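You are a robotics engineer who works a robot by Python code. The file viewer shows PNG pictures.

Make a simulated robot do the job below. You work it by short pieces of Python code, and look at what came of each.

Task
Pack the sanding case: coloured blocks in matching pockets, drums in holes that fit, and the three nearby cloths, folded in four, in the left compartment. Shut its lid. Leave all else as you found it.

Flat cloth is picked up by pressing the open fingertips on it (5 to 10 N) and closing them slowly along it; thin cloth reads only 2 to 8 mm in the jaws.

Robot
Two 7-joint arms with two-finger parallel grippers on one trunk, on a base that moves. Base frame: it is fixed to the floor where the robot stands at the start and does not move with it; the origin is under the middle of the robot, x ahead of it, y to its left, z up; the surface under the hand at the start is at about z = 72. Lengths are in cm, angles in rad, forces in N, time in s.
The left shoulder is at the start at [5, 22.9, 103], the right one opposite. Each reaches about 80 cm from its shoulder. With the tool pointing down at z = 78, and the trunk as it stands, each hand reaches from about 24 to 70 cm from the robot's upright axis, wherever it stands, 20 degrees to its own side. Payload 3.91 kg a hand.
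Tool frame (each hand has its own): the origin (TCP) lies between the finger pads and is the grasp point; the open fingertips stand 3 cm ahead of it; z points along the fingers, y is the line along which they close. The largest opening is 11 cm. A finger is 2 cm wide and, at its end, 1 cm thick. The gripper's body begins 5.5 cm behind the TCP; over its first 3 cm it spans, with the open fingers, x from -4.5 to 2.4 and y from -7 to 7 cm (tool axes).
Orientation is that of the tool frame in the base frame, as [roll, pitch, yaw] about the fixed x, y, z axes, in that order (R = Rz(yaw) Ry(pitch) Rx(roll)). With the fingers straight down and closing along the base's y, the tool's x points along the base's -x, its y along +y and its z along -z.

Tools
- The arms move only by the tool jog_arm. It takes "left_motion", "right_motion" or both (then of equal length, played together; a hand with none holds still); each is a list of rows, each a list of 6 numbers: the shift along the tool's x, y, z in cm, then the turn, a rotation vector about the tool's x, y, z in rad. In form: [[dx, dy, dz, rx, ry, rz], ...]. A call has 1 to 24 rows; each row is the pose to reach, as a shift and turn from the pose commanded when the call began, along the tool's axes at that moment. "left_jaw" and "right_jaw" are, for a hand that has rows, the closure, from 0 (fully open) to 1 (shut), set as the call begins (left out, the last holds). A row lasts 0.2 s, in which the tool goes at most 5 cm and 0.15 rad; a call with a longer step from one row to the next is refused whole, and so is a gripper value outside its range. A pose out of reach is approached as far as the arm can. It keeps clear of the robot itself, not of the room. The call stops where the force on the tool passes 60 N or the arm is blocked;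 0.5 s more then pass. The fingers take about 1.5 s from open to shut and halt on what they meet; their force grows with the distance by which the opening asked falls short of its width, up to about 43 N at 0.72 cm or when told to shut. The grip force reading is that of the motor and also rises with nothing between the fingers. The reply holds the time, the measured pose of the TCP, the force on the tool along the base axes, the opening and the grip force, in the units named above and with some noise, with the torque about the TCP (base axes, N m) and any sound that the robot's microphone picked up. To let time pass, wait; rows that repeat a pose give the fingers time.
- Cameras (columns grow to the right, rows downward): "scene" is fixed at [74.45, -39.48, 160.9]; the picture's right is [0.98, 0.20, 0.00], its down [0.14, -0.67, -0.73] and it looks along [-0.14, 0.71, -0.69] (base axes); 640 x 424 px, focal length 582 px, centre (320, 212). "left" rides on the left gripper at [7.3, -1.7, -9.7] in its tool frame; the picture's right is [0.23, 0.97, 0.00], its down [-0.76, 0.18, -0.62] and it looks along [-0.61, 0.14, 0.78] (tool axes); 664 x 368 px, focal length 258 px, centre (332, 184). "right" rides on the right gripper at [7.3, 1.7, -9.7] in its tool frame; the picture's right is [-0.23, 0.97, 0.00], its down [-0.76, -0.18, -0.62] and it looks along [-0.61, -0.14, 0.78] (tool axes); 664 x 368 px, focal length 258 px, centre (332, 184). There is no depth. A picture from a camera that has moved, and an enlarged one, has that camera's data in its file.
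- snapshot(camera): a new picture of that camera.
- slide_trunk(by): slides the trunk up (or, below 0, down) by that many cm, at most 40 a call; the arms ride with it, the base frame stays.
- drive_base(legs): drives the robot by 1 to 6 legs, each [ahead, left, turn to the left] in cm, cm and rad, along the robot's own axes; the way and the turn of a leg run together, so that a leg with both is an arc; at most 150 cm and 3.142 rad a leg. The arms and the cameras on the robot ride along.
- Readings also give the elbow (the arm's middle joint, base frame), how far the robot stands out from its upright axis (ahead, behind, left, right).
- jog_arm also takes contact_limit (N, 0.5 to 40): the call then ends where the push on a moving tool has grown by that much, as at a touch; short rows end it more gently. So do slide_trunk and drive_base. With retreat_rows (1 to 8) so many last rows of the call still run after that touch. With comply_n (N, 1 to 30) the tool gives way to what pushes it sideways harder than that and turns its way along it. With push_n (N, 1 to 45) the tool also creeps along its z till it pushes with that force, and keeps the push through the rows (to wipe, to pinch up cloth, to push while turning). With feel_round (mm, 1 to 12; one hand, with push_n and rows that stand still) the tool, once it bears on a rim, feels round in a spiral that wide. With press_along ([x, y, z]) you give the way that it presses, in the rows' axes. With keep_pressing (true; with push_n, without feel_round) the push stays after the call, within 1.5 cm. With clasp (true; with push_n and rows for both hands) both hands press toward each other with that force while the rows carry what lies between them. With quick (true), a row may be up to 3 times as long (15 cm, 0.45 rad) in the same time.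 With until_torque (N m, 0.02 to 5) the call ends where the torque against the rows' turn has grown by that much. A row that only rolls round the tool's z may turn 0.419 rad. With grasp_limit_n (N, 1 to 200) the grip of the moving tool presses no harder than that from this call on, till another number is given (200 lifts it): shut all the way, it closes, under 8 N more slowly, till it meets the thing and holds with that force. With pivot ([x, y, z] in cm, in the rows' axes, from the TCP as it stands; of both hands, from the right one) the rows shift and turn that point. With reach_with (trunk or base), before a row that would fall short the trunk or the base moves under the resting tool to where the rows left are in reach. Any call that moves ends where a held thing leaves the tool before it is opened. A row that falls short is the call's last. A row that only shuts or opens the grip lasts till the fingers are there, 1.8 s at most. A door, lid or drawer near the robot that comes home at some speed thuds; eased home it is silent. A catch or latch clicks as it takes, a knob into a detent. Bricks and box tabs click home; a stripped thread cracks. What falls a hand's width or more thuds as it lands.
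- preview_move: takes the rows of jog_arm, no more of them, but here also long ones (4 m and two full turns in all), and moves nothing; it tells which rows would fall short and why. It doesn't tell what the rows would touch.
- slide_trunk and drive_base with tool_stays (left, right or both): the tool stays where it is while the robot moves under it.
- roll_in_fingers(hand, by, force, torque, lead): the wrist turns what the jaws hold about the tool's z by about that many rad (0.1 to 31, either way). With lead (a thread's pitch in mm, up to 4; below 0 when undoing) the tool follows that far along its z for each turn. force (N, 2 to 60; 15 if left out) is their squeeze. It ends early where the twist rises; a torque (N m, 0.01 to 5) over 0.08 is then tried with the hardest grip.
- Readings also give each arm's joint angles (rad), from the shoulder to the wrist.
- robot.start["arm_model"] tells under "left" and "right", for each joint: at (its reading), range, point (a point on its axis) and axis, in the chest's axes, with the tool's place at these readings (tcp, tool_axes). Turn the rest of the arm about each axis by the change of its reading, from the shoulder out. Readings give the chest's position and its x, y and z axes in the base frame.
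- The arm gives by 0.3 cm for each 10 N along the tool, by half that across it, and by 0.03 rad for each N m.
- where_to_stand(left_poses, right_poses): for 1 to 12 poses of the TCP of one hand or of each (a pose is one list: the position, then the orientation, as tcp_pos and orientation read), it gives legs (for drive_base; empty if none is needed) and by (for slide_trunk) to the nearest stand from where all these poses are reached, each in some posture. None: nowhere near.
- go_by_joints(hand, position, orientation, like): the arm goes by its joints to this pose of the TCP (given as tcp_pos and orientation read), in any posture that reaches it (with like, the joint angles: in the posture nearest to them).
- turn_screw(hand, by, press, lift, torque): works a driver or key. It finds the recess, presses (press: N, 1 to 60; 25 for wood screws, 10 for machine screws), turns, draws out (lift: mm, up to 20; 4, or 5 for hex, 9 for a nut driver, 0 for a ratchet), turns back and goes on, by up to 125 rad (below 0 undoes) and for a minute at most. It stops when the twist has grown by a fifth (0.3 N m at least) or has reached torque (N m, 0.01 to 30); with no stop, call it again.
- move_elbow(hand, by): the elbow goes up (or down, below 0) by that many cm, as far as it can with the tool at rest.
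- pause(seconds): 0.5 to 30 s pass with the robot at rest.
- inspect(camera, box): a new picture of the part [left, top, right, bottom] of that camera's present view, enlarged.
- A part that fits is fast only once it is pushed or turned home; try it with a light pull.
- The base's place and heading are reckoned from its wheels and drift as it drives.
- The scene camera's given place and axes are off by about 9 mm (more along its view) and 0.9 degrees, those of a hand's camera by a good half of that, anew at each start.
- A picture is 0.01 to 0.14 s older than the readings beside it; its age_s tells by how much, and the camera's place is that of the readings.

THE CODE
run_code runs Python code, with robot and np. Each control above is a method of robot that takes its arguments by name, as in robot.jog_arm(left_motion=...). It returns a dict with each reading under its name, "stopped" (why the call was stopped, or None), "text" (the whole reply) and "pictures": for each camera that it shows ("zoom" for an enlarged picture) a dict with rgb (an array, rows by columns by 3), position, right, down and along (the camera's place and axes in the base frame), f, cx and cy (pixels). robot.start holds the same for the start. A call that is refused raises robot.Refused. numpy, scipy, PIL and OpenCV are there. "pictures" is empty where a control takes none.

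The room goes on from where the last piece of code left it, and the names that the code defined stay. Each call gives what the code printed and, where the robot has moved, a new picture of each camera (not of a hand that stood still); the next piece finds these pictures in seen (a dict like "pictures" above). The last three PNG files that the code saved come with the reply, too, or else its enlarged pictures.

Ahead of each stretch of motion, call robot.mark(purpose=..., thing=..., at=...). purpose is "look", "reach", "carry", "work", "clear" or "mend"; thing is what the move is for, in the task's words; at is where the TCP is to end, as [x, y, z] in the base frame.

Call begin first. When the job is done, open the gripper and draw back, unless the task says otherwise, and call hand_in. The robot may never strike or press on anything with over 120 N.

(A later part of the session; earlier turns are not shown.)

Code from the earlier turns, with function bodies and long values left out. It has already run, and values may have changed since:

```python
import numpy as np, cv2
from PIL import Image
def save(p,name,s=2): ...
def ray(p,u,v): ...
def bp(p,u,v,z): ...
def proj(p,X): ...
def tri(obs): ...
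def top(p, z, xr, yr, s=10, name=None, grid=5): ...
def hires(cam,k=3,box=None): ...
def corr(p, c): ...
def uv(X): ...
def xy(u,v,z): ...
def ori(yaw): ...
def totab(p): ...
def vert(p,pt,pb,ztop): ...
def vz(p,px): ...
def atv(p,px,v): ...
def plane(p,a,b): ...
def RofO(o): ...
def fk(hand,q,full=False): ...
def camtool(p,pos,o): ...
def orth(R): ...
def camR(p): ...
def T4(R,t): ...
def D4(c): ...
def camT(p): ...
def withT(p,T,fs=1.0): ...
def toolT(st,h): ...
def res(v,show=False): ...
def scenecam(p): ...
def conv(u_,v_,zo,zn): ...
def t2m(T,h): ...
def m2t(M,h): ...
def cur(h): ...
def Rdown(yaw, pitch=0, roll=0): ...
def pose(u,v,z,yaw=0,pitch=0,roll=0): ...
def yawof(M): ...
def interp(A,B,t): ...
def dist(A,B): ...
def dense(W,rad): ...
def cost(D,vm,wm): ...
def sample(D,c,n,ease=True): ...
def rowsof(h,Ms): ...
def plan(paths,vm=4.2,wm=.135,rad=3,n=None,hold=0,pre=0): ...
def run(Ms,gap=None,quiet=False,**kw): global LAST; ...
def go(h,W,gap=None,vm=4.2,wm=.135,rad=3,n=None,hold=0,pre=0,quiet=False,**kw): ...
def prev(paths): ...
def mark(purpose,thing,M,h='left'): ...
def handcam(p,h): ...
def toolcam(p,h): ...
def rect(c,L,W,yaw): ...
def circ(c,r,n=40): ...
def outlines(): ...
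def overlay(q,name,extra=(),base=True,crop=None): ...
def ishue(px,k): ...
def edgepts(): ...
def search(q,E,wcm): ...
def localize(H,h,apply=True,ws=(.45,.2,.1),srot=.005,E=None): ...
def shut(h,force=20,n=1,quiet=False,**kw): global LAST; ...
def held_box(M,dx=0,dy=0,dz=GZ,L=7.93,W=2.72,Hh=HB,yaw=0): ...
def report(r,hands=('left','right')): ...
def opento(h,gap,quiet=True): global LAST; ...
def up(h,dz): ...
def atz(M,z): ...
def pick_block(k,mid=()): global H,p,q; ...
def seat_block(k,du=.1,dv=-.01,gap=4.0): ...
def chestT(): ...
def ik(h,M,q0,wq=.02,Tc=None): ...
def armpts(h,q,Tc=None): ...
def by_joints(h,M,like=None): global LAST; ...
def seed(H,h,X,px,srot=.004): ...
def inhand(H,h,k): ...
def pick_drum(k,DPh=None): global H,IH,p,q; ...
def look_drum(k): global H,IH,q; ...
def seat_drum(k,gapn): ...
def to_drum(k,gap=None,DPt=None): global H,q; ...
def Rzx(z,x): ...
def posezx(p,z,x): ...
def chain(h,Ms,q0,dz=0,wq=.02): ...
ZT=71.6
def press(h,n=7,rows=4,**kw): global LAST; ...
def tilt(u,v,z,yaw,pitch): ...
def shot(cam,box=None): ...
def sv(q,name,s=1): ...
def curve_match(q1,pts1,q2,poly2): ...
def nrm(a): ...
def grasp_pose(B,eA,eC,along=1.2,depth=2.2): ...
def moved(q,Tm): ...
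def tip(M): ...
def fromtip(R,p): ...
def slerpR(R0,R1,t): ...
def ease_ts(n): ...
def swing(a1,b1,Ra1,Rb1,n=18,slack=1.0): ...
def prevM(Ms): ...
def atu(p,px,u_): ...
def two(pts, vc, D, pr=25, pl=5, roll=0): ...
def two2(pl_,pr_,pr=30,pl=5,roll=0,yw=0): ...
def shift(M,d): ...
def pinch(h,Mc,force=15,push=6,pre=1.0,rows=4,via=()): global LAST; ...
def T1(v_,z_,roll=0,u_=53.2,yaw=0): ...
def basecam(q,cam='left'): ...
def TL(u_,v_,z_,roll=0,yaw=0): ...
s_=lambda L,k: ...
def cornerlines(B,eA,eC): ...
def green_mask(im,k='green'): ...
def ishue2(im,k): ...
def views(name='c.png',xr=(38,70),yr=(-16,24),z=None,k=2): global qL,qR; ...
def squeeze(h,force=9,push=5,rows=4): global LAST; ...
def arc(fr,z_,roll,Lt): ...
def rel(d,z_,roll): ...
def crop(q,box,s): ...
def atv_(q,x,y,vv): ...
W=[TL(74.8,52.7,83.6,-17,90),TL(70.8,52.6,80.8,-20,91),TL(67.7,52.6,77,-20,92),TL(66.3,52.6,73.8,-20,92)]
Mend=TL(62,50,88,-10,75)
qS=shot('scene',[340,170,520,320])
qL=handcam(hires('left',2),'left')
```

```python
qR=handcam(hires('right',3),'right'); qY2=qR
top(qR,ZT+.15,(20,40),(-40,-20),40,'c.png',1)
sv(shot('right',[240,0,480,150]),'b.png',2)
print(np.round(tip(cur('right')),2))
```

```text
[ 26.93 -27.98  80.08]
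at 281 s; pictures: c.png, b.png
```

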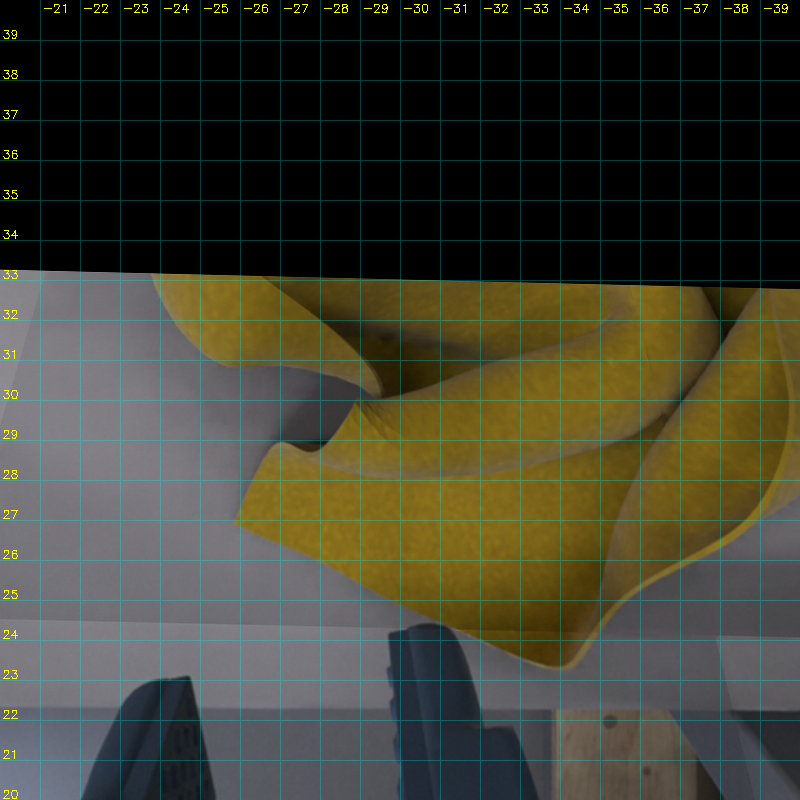

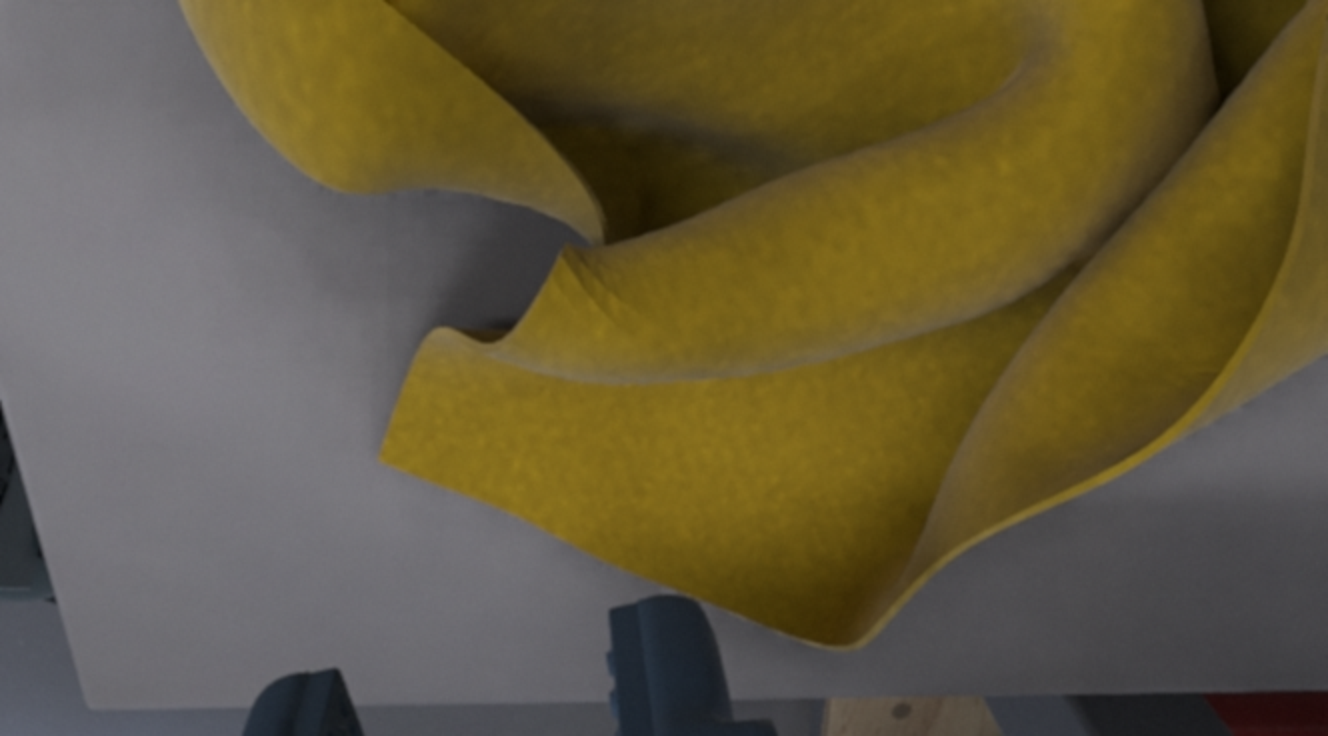

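```python
Mc=fromtip(Rdown(192),[27.0,-27.85,ZT+.4])
mark('reach','yellow cloth',Mc,'right')
go('right',[shift(Mc,[0,0,.8])],vm=2.5,rad=1.5)
sv(shot('right',[200,0,480,170]),'a.png',2)
press('right',6,rows=6)
sv(shot('right',[200,0,480,170]),'b.png',2)
```

```text
right pos [ 26.98 -27.87  75.74] yaw -168.0 z [ 0.005  0.    -1.   ] F [-0.9, 0.6, -0.6] gap 2.94 grip 0.0 q [ 1.37  1.44 -1.97  2.11  1.21 -1.08 -2.89]
   | time_s: 282.1
right pos [ 27.04 -27.81  75.12] yaw -168.0 z [ 0.005 -0.001 -1.   ] F [-2.4, 0.7, 7.4] gap 2.94 grip 0.1 q [ 1.36  1.42 -1.98  2.1   1.19 -1.06 -2.88]
   | time_s: 283.5
at 284 s; pictures: scene, right, a.png, b.png
```

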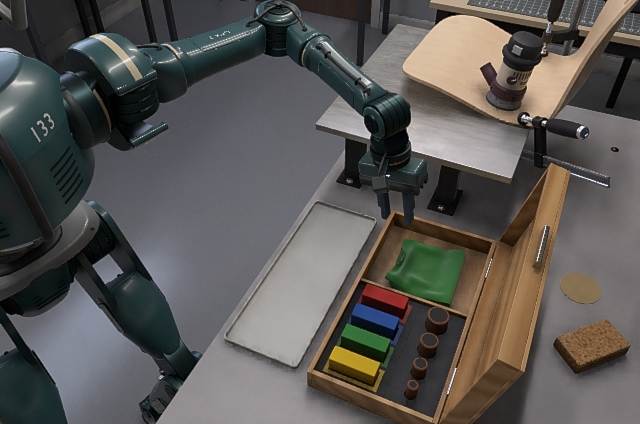

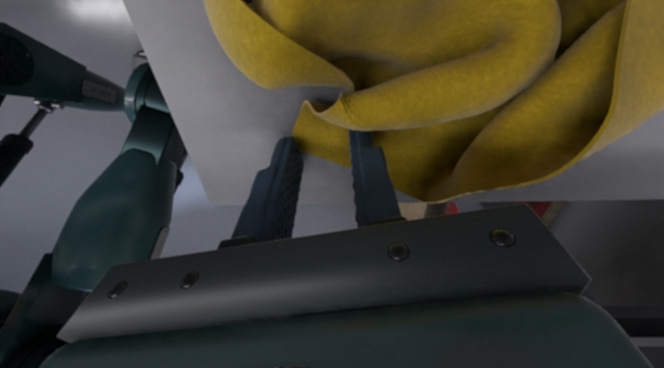

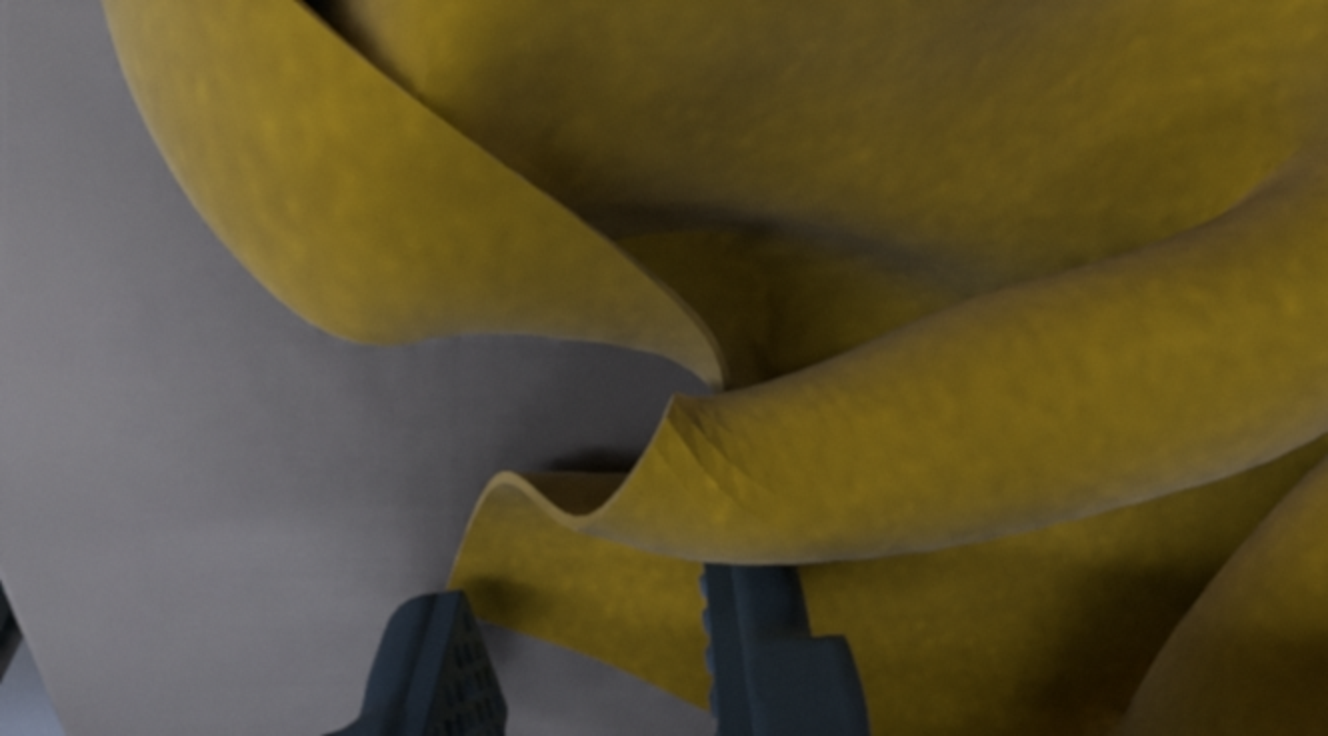

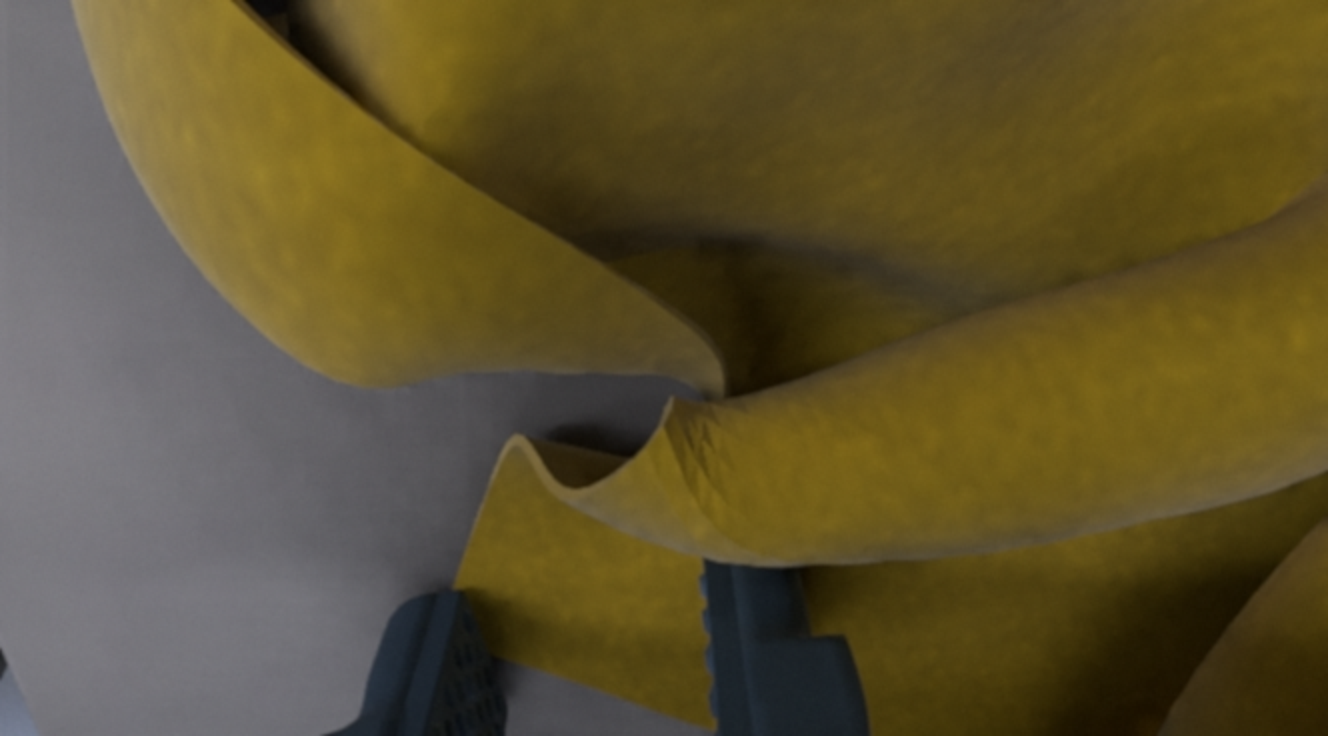

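```python
LAST=robot.jog_arm(right_motion=[[0]*6]*3,right_jaw=1.0,push_n=6,grasp_limit_n=12);report(LAST,['right'])
sv(shot('right',[200,20,480,190]),'b.png',2)
```

```text
right pos [ 27.05 -27.88  75.15] yaw -167.8 z [ 0.002 -0.003 -1.   ] F [-1.0, -0.5, 6.5] gap 0.26 grip 14.8 q [ 1.36  1.42 -1.97  2.1   1.2  -1.07 -2.89]
   | time_s: 286.1
at 286 s; pictures: scene, right, b.png
```

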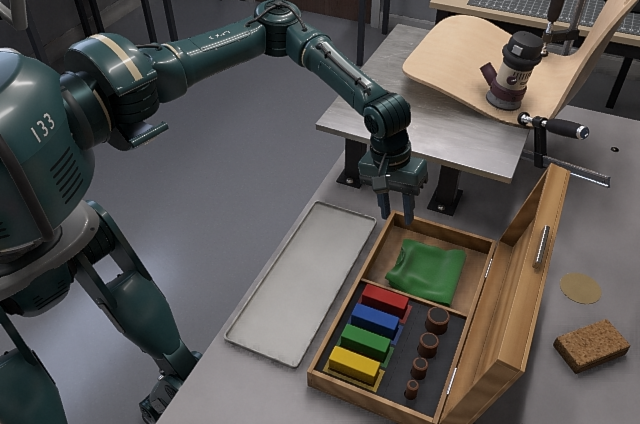

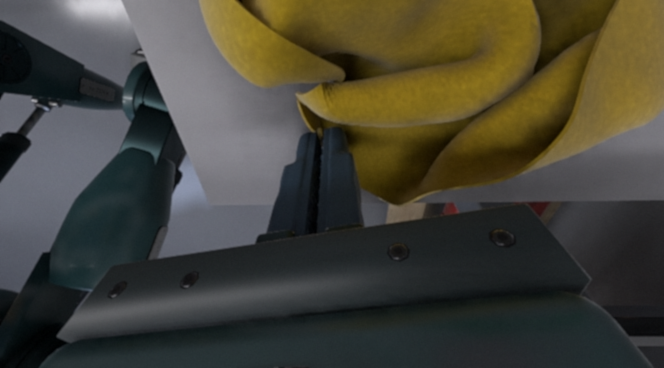

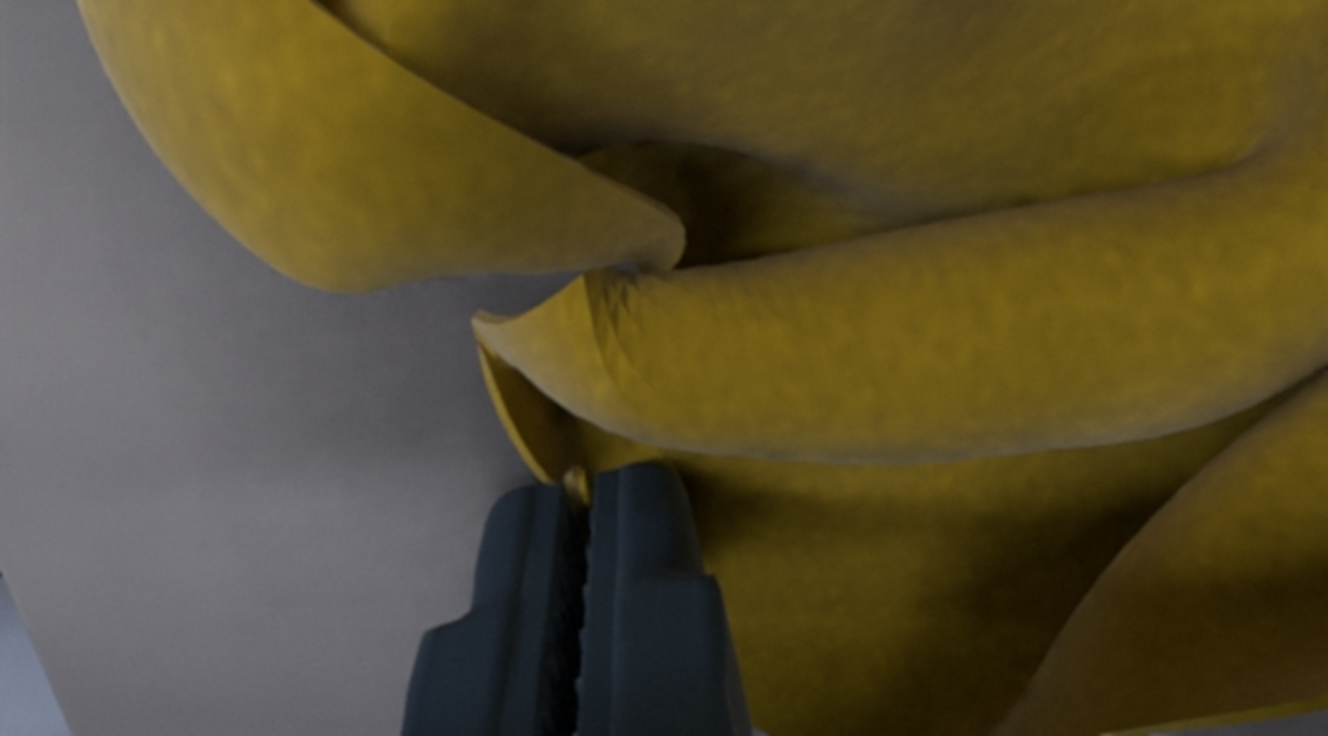

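```python
WR=[TL(27.6,-28.5,80,0,190),TL(31,-29,96,0,165),TL(37,-24,109,0,135),TL(45,-11,112,0,105),TL(52.5,1,112,0,90)]
WL=[pose(59,45,95,30,10),pose(55,36,98,-35,25),pose(54,28,98,-90,45)]
chain('right',WR,LAST['right_joint angles']); chain('left',WL,LAST['left_joint angles'])
Ms=plan({'right':WR,'left':WL},vm=3.8,wm=.135,rad=6); print(len(Ms['left']))
prevM({h:Ms[h][1::2]+Ms[h][-1:] for h in Ms})
```

```text
[ 28. -28.  83.] q [ 1.5   1.52 -1.84  2.19  1.36 -1.29 -2.93] err 0.00 elbow [ -1. -37. 111.]
   [ 31. -29.  99.] q [ 1.81  1.44 -1.6   2.11  1.71 -1.74 -2.51] err 0.00 elbow [  2. -38. 113.]
   [ 37. -24. 112.] q [ 2.06  1.07 -1.53  1.84  1.94 -1.95 -1.82] err 0.00 elbow [ 12. -36. 119.]
   [ 45. -11. 115.] q [ 2.12  0.62 -1.59  1.62  2.05 -1.84 -1.08] err 0.00 elbow [ 22. -29. 125.]
   [ 52.   1. 115.] q [ 2.1   0.18 -1.62  1.24  2.06 -1.77 -0.78] err 0.00 elbow [ 30. -19. 127.]
   [59. 45. 95.] q [ 1.67  1.45 -1.6   1.97  1.44 -1.6   1.34] err 0.00 elbow [ 35.  64. 112.]
   [55. 36. 98.] q [ 1.71  1.54 -1.56  2.27  1.49 -1.29  0.44] err 0.00 elbow [ 32.  65. 112.]
   [54. 28. 98.] q [ 1.54  1.44 -1.52  2.06  2.11 -0.99 -0.81] err 0.00 elbow [ 35.  64. 111.]
25
every row is in reach
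at 286 s; pictures: scene
```

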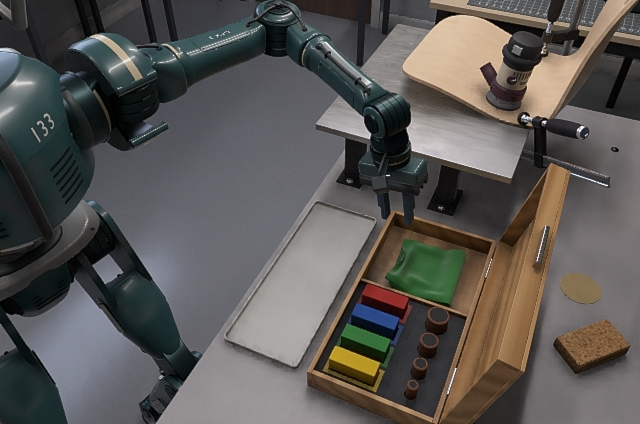

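```python
Ms=plan({'right':WR,'left':WL},vm=3.8,wm=.135,rad=6,n=24)
mark('carry','yellow cloth',WR[-1],'right')
try:
    run(Ms,gap={'left':4.0})
except robot.Refused as e:
    print(e); Ms=plan({'right':WR,'left':WL},vm=3.8,wm=.135,rad=6); run(Ms,gap={'left':4.0})
LAST=robot.pause(seconds=1.5)
qS=shot('scene',[130,150,410,424]); sv(qS,'a.png',2)
qL=handcam(hires('left',2),'left'); sv(qL,'b.png')
qR=handcam(hires('right',2),'right'); sv(qR,'c.png')
```

```text
right pos [ 52.41   1.04 114.77] yaw 90.2 z [-0.001 -0.004 -1.   ] F [-0.9, 0.5, -0.8] gap 0.26 grip 14.4 q [ 2.1   0.18 -1.63  1.25  2.06 -1.77 -0.78]
left pos [53.95 27.99 98.05] yaw -90.0 z [-0.001 -0.714 -0.701] F [-1.6, -0.5, -0.5] gap 3.98 grip 0.0 q [ 1.66  1.45 -1.66  2.06  2.14 -0.97 -0.83]
   | time_s: 291.4
at 296 s; pictures: scene, right, left, a.png, b.png, c.png
```

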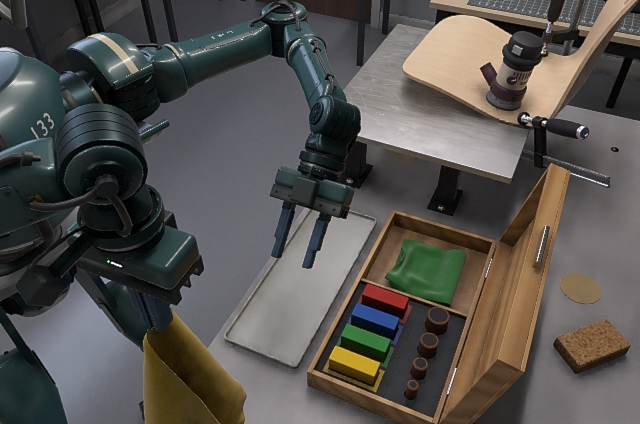

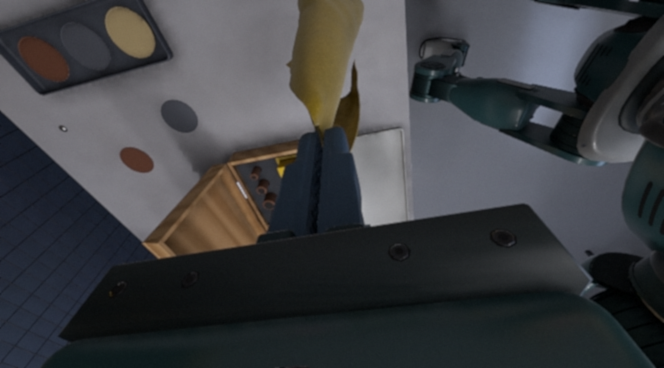

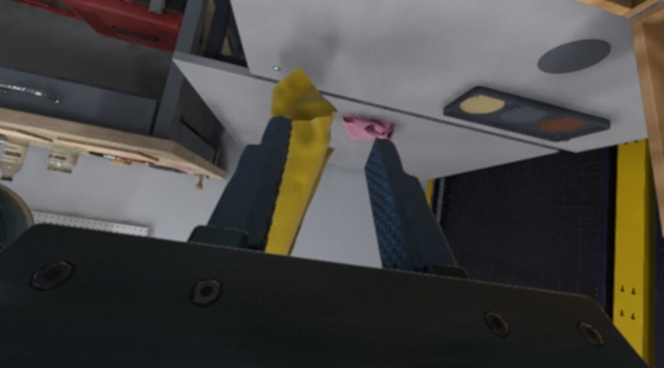

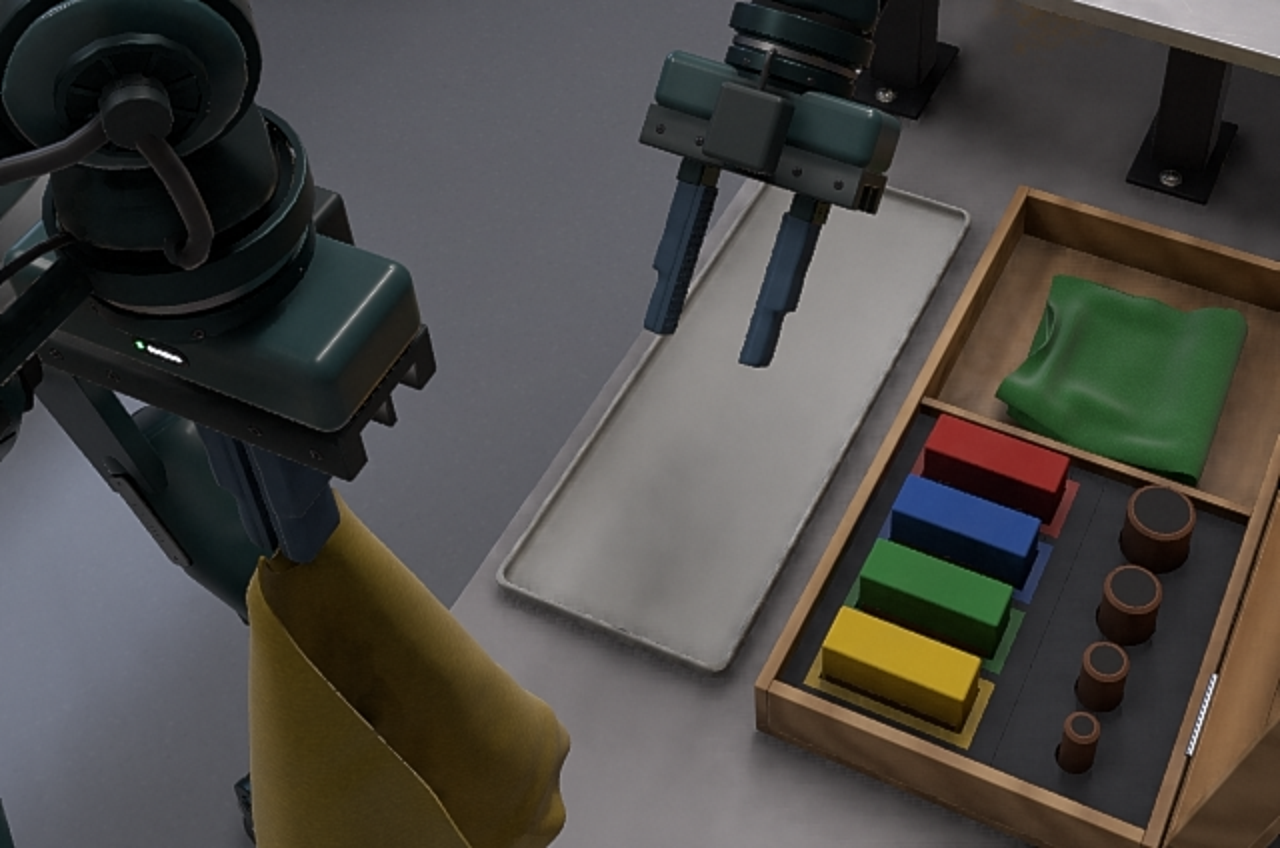

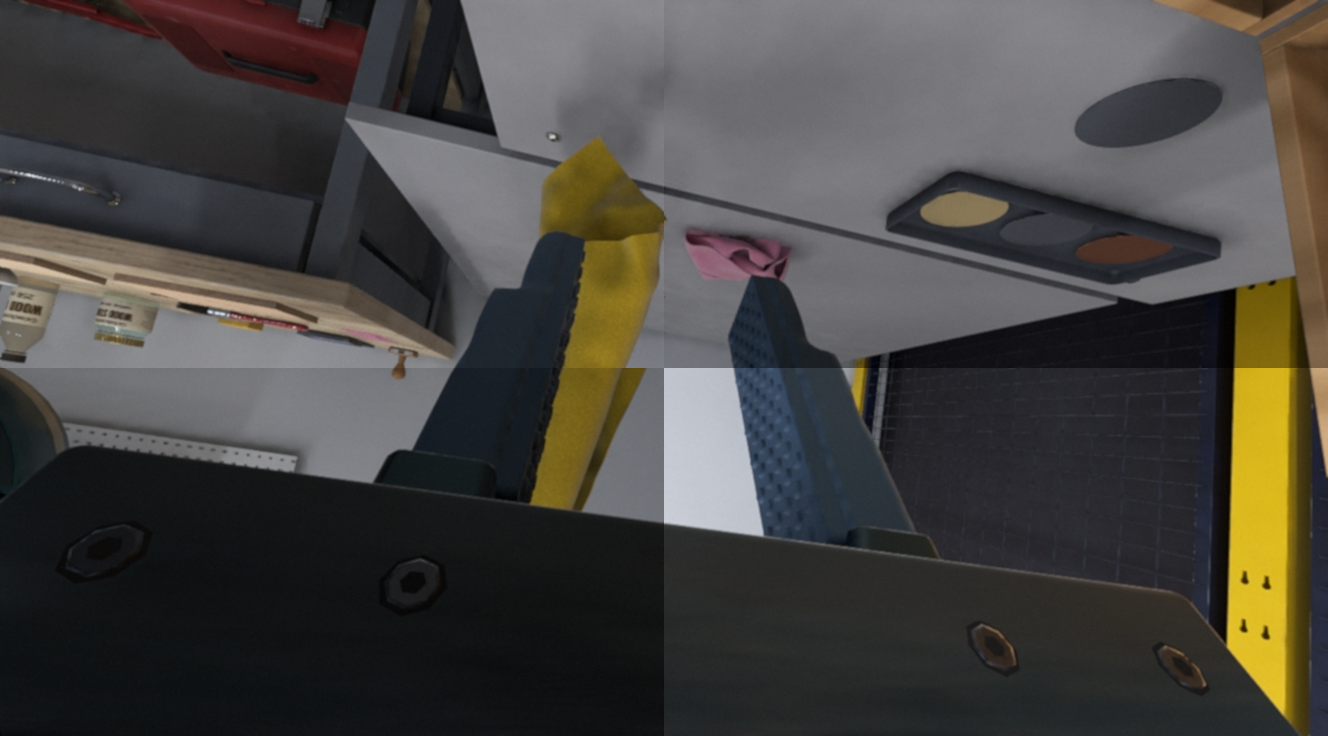

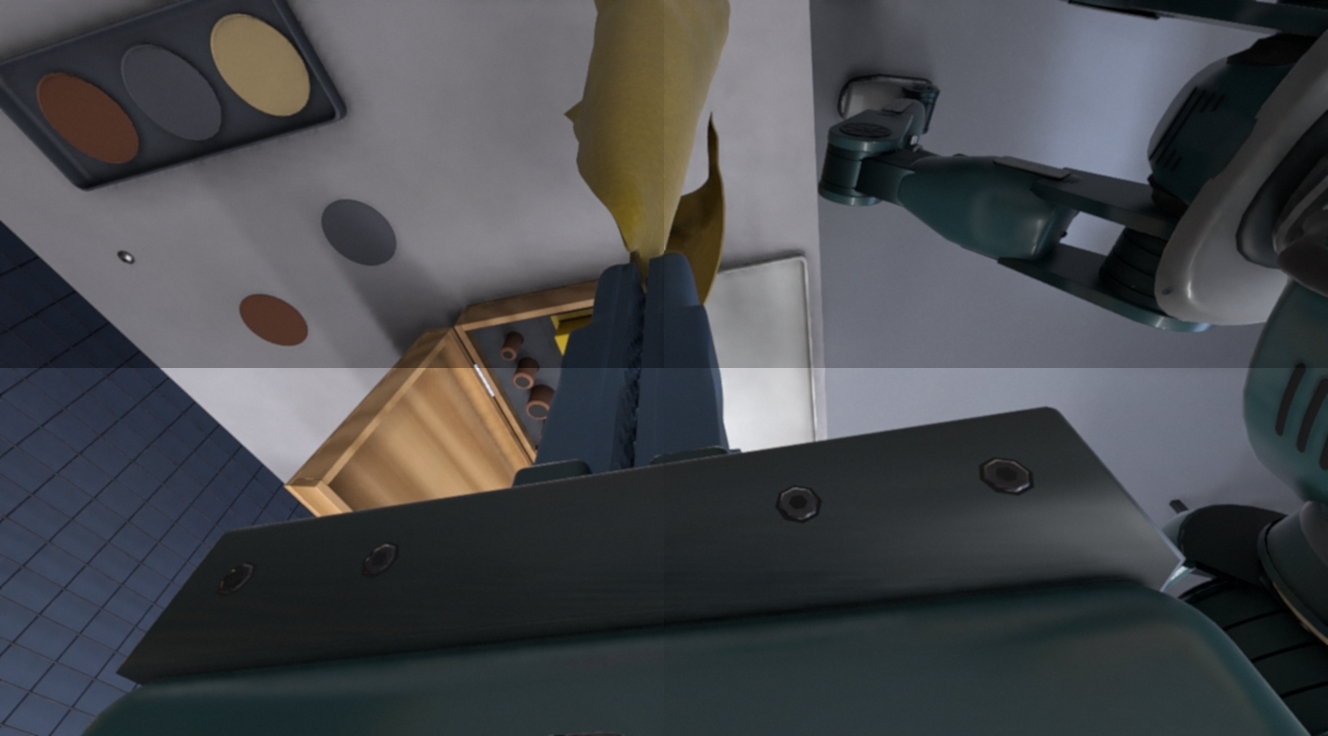

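```python
qL=shot('left',[215,55,405,265]); 
im=np.asarray(qL['rgb']).astype(np.uint8); print(im.shape)
Image.fromarray(im).resize((im.shape[1]*2,im.shape[0]*2),Image.BICUBIC).save('a.png')
qL2=shot('left',[250,60,380,165]); sv(qL2,'b.png',2)
qR=shot('right',[250,0,410,160]); sv(qR,'c.png',2)
```

```text
(368, 664, 3)
at 298 s; pictures: a.png, b.png, c.png
```

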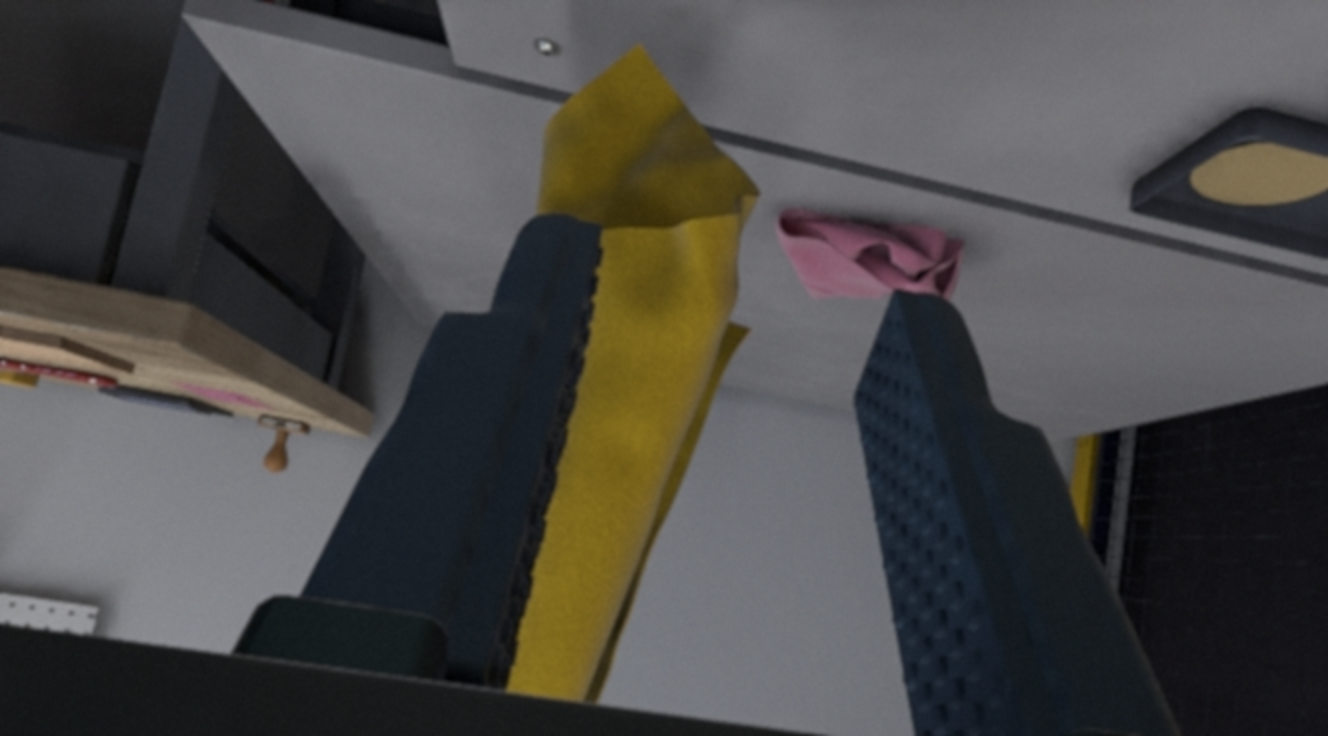

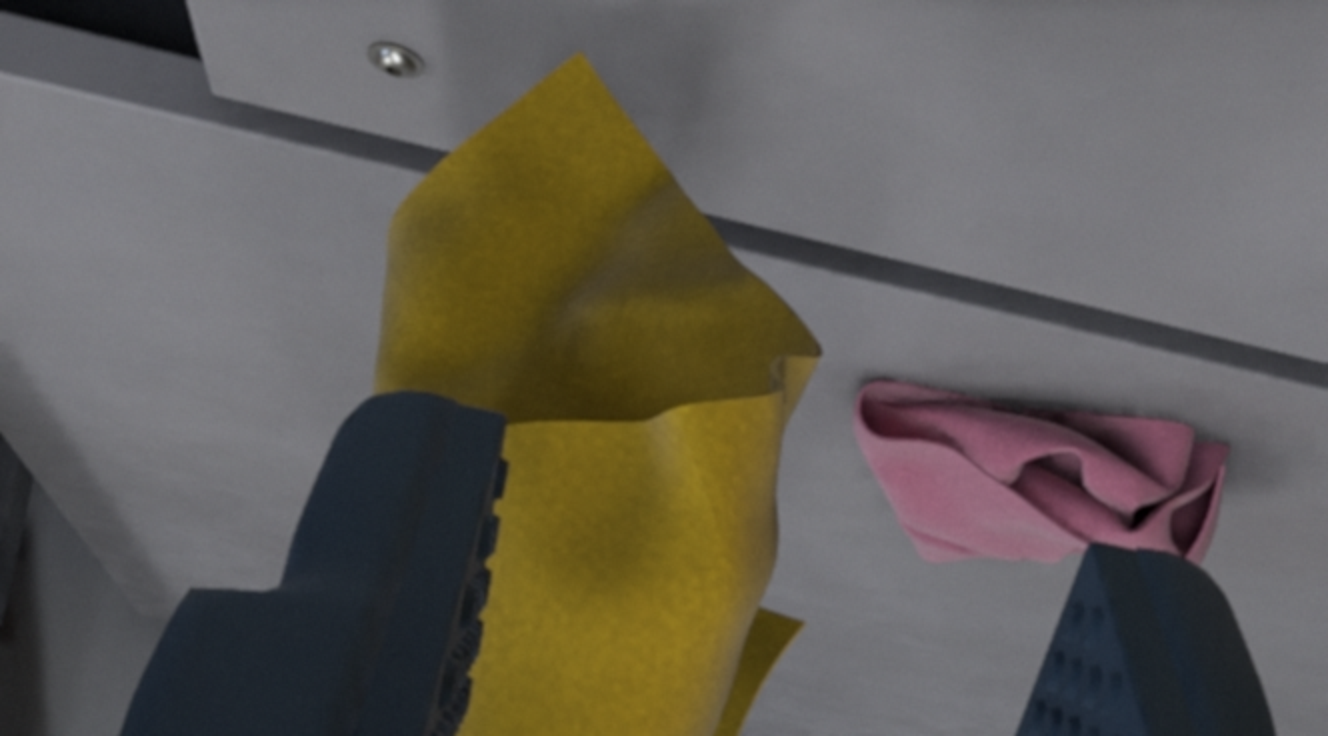

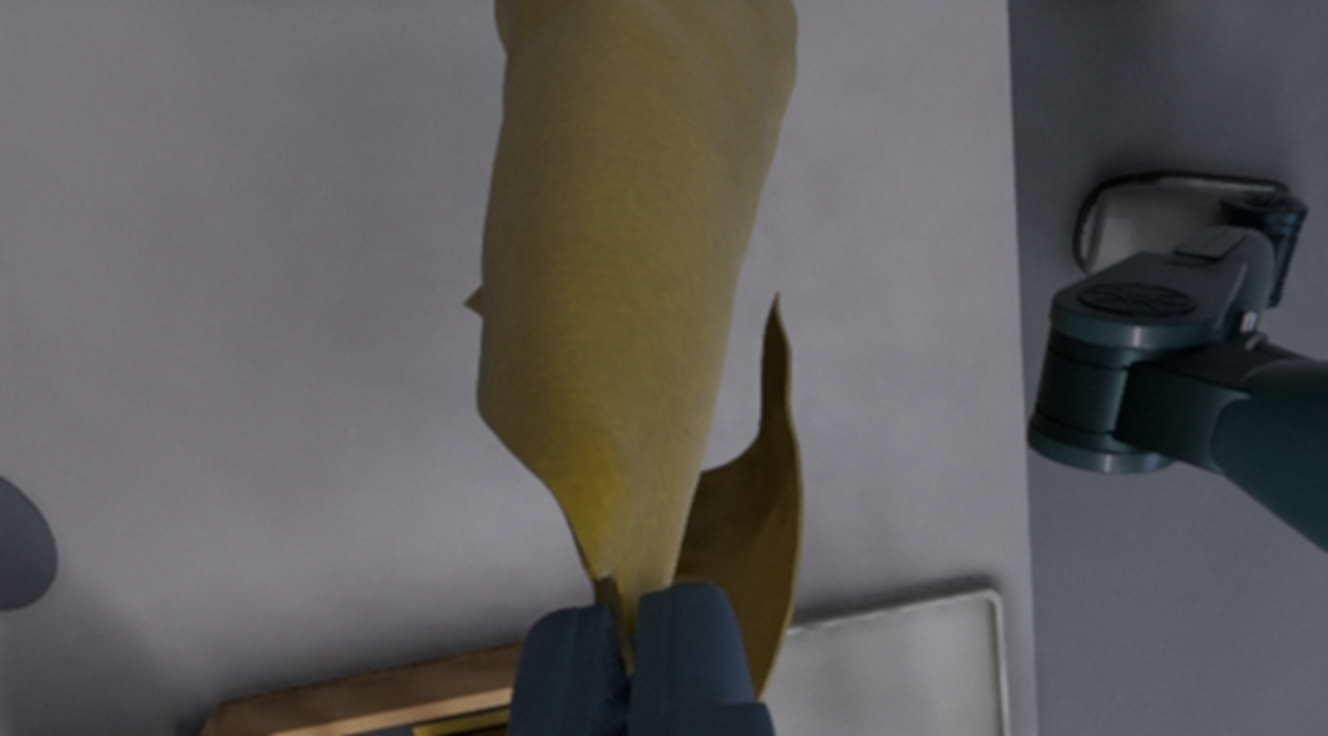

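```python
def onsphere(q,x,y,c,r):
    a=bp(q,x,y,0.); o=np.array(q['position']); d=nrm(a-o)
    if d@np.array(q['along'])<0: d=-d
    b=d@(o-c); D=b*b-((o-c)@(o-c)-r*r)
    if D<0: return None
    return [np.round(o+d*(-b+s_*np.sqrt(D)),1) for s_ in (-1,1)]
A=tip(cur('right')); print(A)
for r_ in (23.5,24.5,25.5):
    print(r_,'B2',onsphere(qR,777/2,293/2,A,r_),'B1',onsphere(qL2,803/2,622/2,A,r_))
print('bottom',onsphere(qL2,582/2,53/2,A,35))
print('kink',tri([(qL2,822/2,352/2),(qR,464/2,303/2)]))
qSf=scenecam(hires('scene',1)) if False else None
qS=shot('scene',[130,300,260,424]); sv(qS,'a.png',2)
```

```text
[ 52.405   0.989 111.781]
23.5 B2 [array([ 50.7,  -8.2, 133.3]), array([49.5,  2.9, 88.5])] B1 [array([55.6, 15.2, 93.3]), array([57.9, -1.1, 89. ])]
24.5 B2 [array([ 50.7,  -8.5, 134.3]), array([49.5,  3.1, 87.5])] B1 [array([55.3, 17.5, 94. ]), array([58.2, -3.5, 88.4])]
25.5 B2 [array([ 50.7,  -8.7, 135.3]), array([49.5,  3.4, 86.6])] B1 [array([55. , 19.5, 94.5]), array([58.5, -5.5, 87.9])]
bottom [array([52.2, 32.2, 96. ]), array([50.7, -1.4, 76.9])]
kink (array([57.99 ,  1.924, 84.229]), [1.0929207404170613, 1.0929207404170616])
at 298 s; pictures: a.png
```

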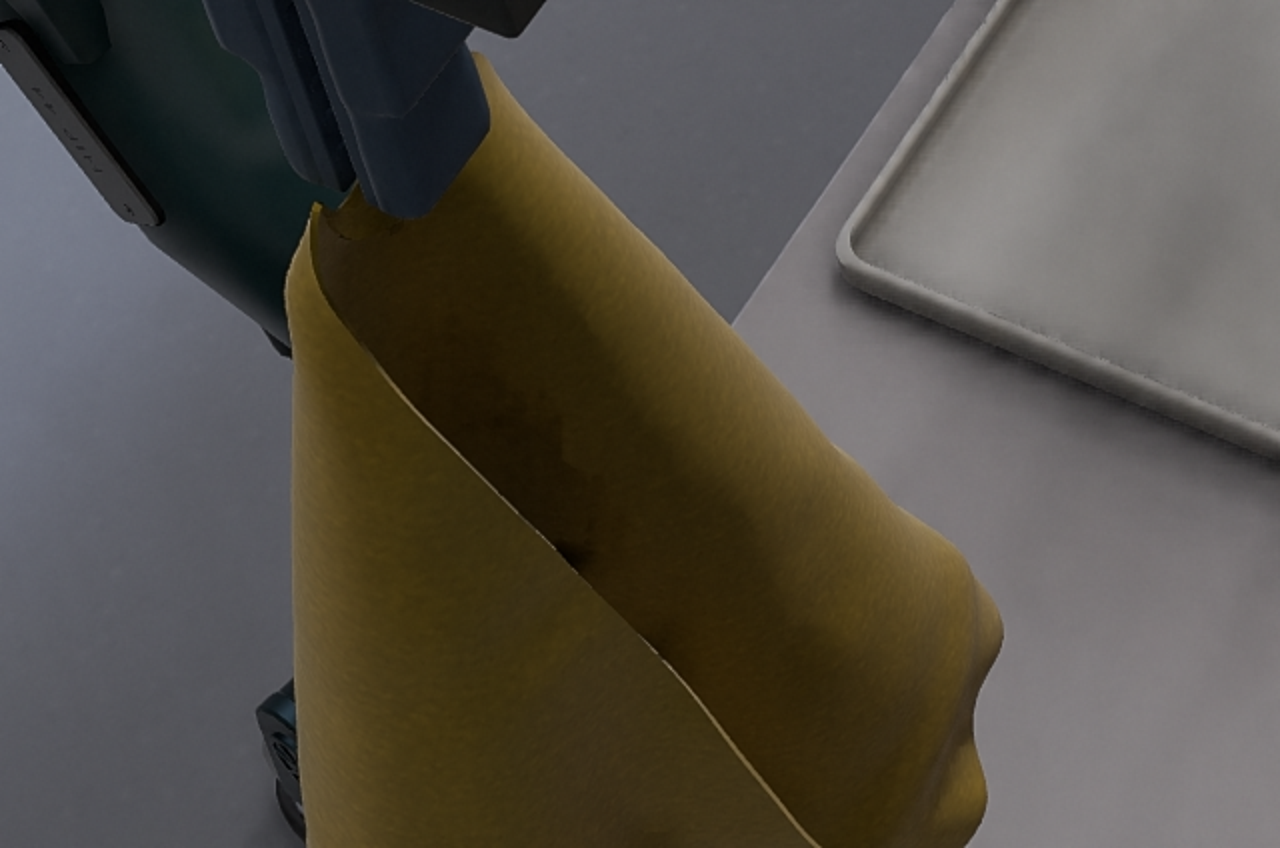

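```python
for vv in (5.4,7,8.4): print(proj(shot('scene'),np.array([[57.7,vv,88.4]])))
Mr=TL(52.5,3,112,0,163)
chain('right',[Mr],LAST['right_joint angles'])
mark('carry','yellow cloth',Mr,'right')
go('right',[Mr],vm=2,wm=.12)
LAST=robot.pause(seconds=1.5)
qS=shot('scene',[150,300,310,424]); sv(qS,'a.png',2)
qL=shot('left',[230,55,410,225]); sv(qL,'b.png',2)
qR=shot('right',[200,0,440,160]); sv(qR,'c.png',2)
```

```text
[[250.351 413.447]]
[[256.185 403.217]]
[[261.164 394.486]]
   [ 52.   3. 115.] q [ 2.03  0.13 -1.49  1.23  1.96 -1.84 -1.99] err 0.00 elbow [ 32. -17. 125.]
right pos [ 52.59   3.01 114.98] yaw 162.6 z [-0.     0.007 -1.   ] F [-1.0, 0.7, -0.8] gap 0.26 grip 14.3 q [ 2.01  0.13 -1.46  1.22  1.94 -1.86 -1.98]
   | time_s: 301.2
at 304 s; pictures: scene, right, a.png, b.png, c.png
```

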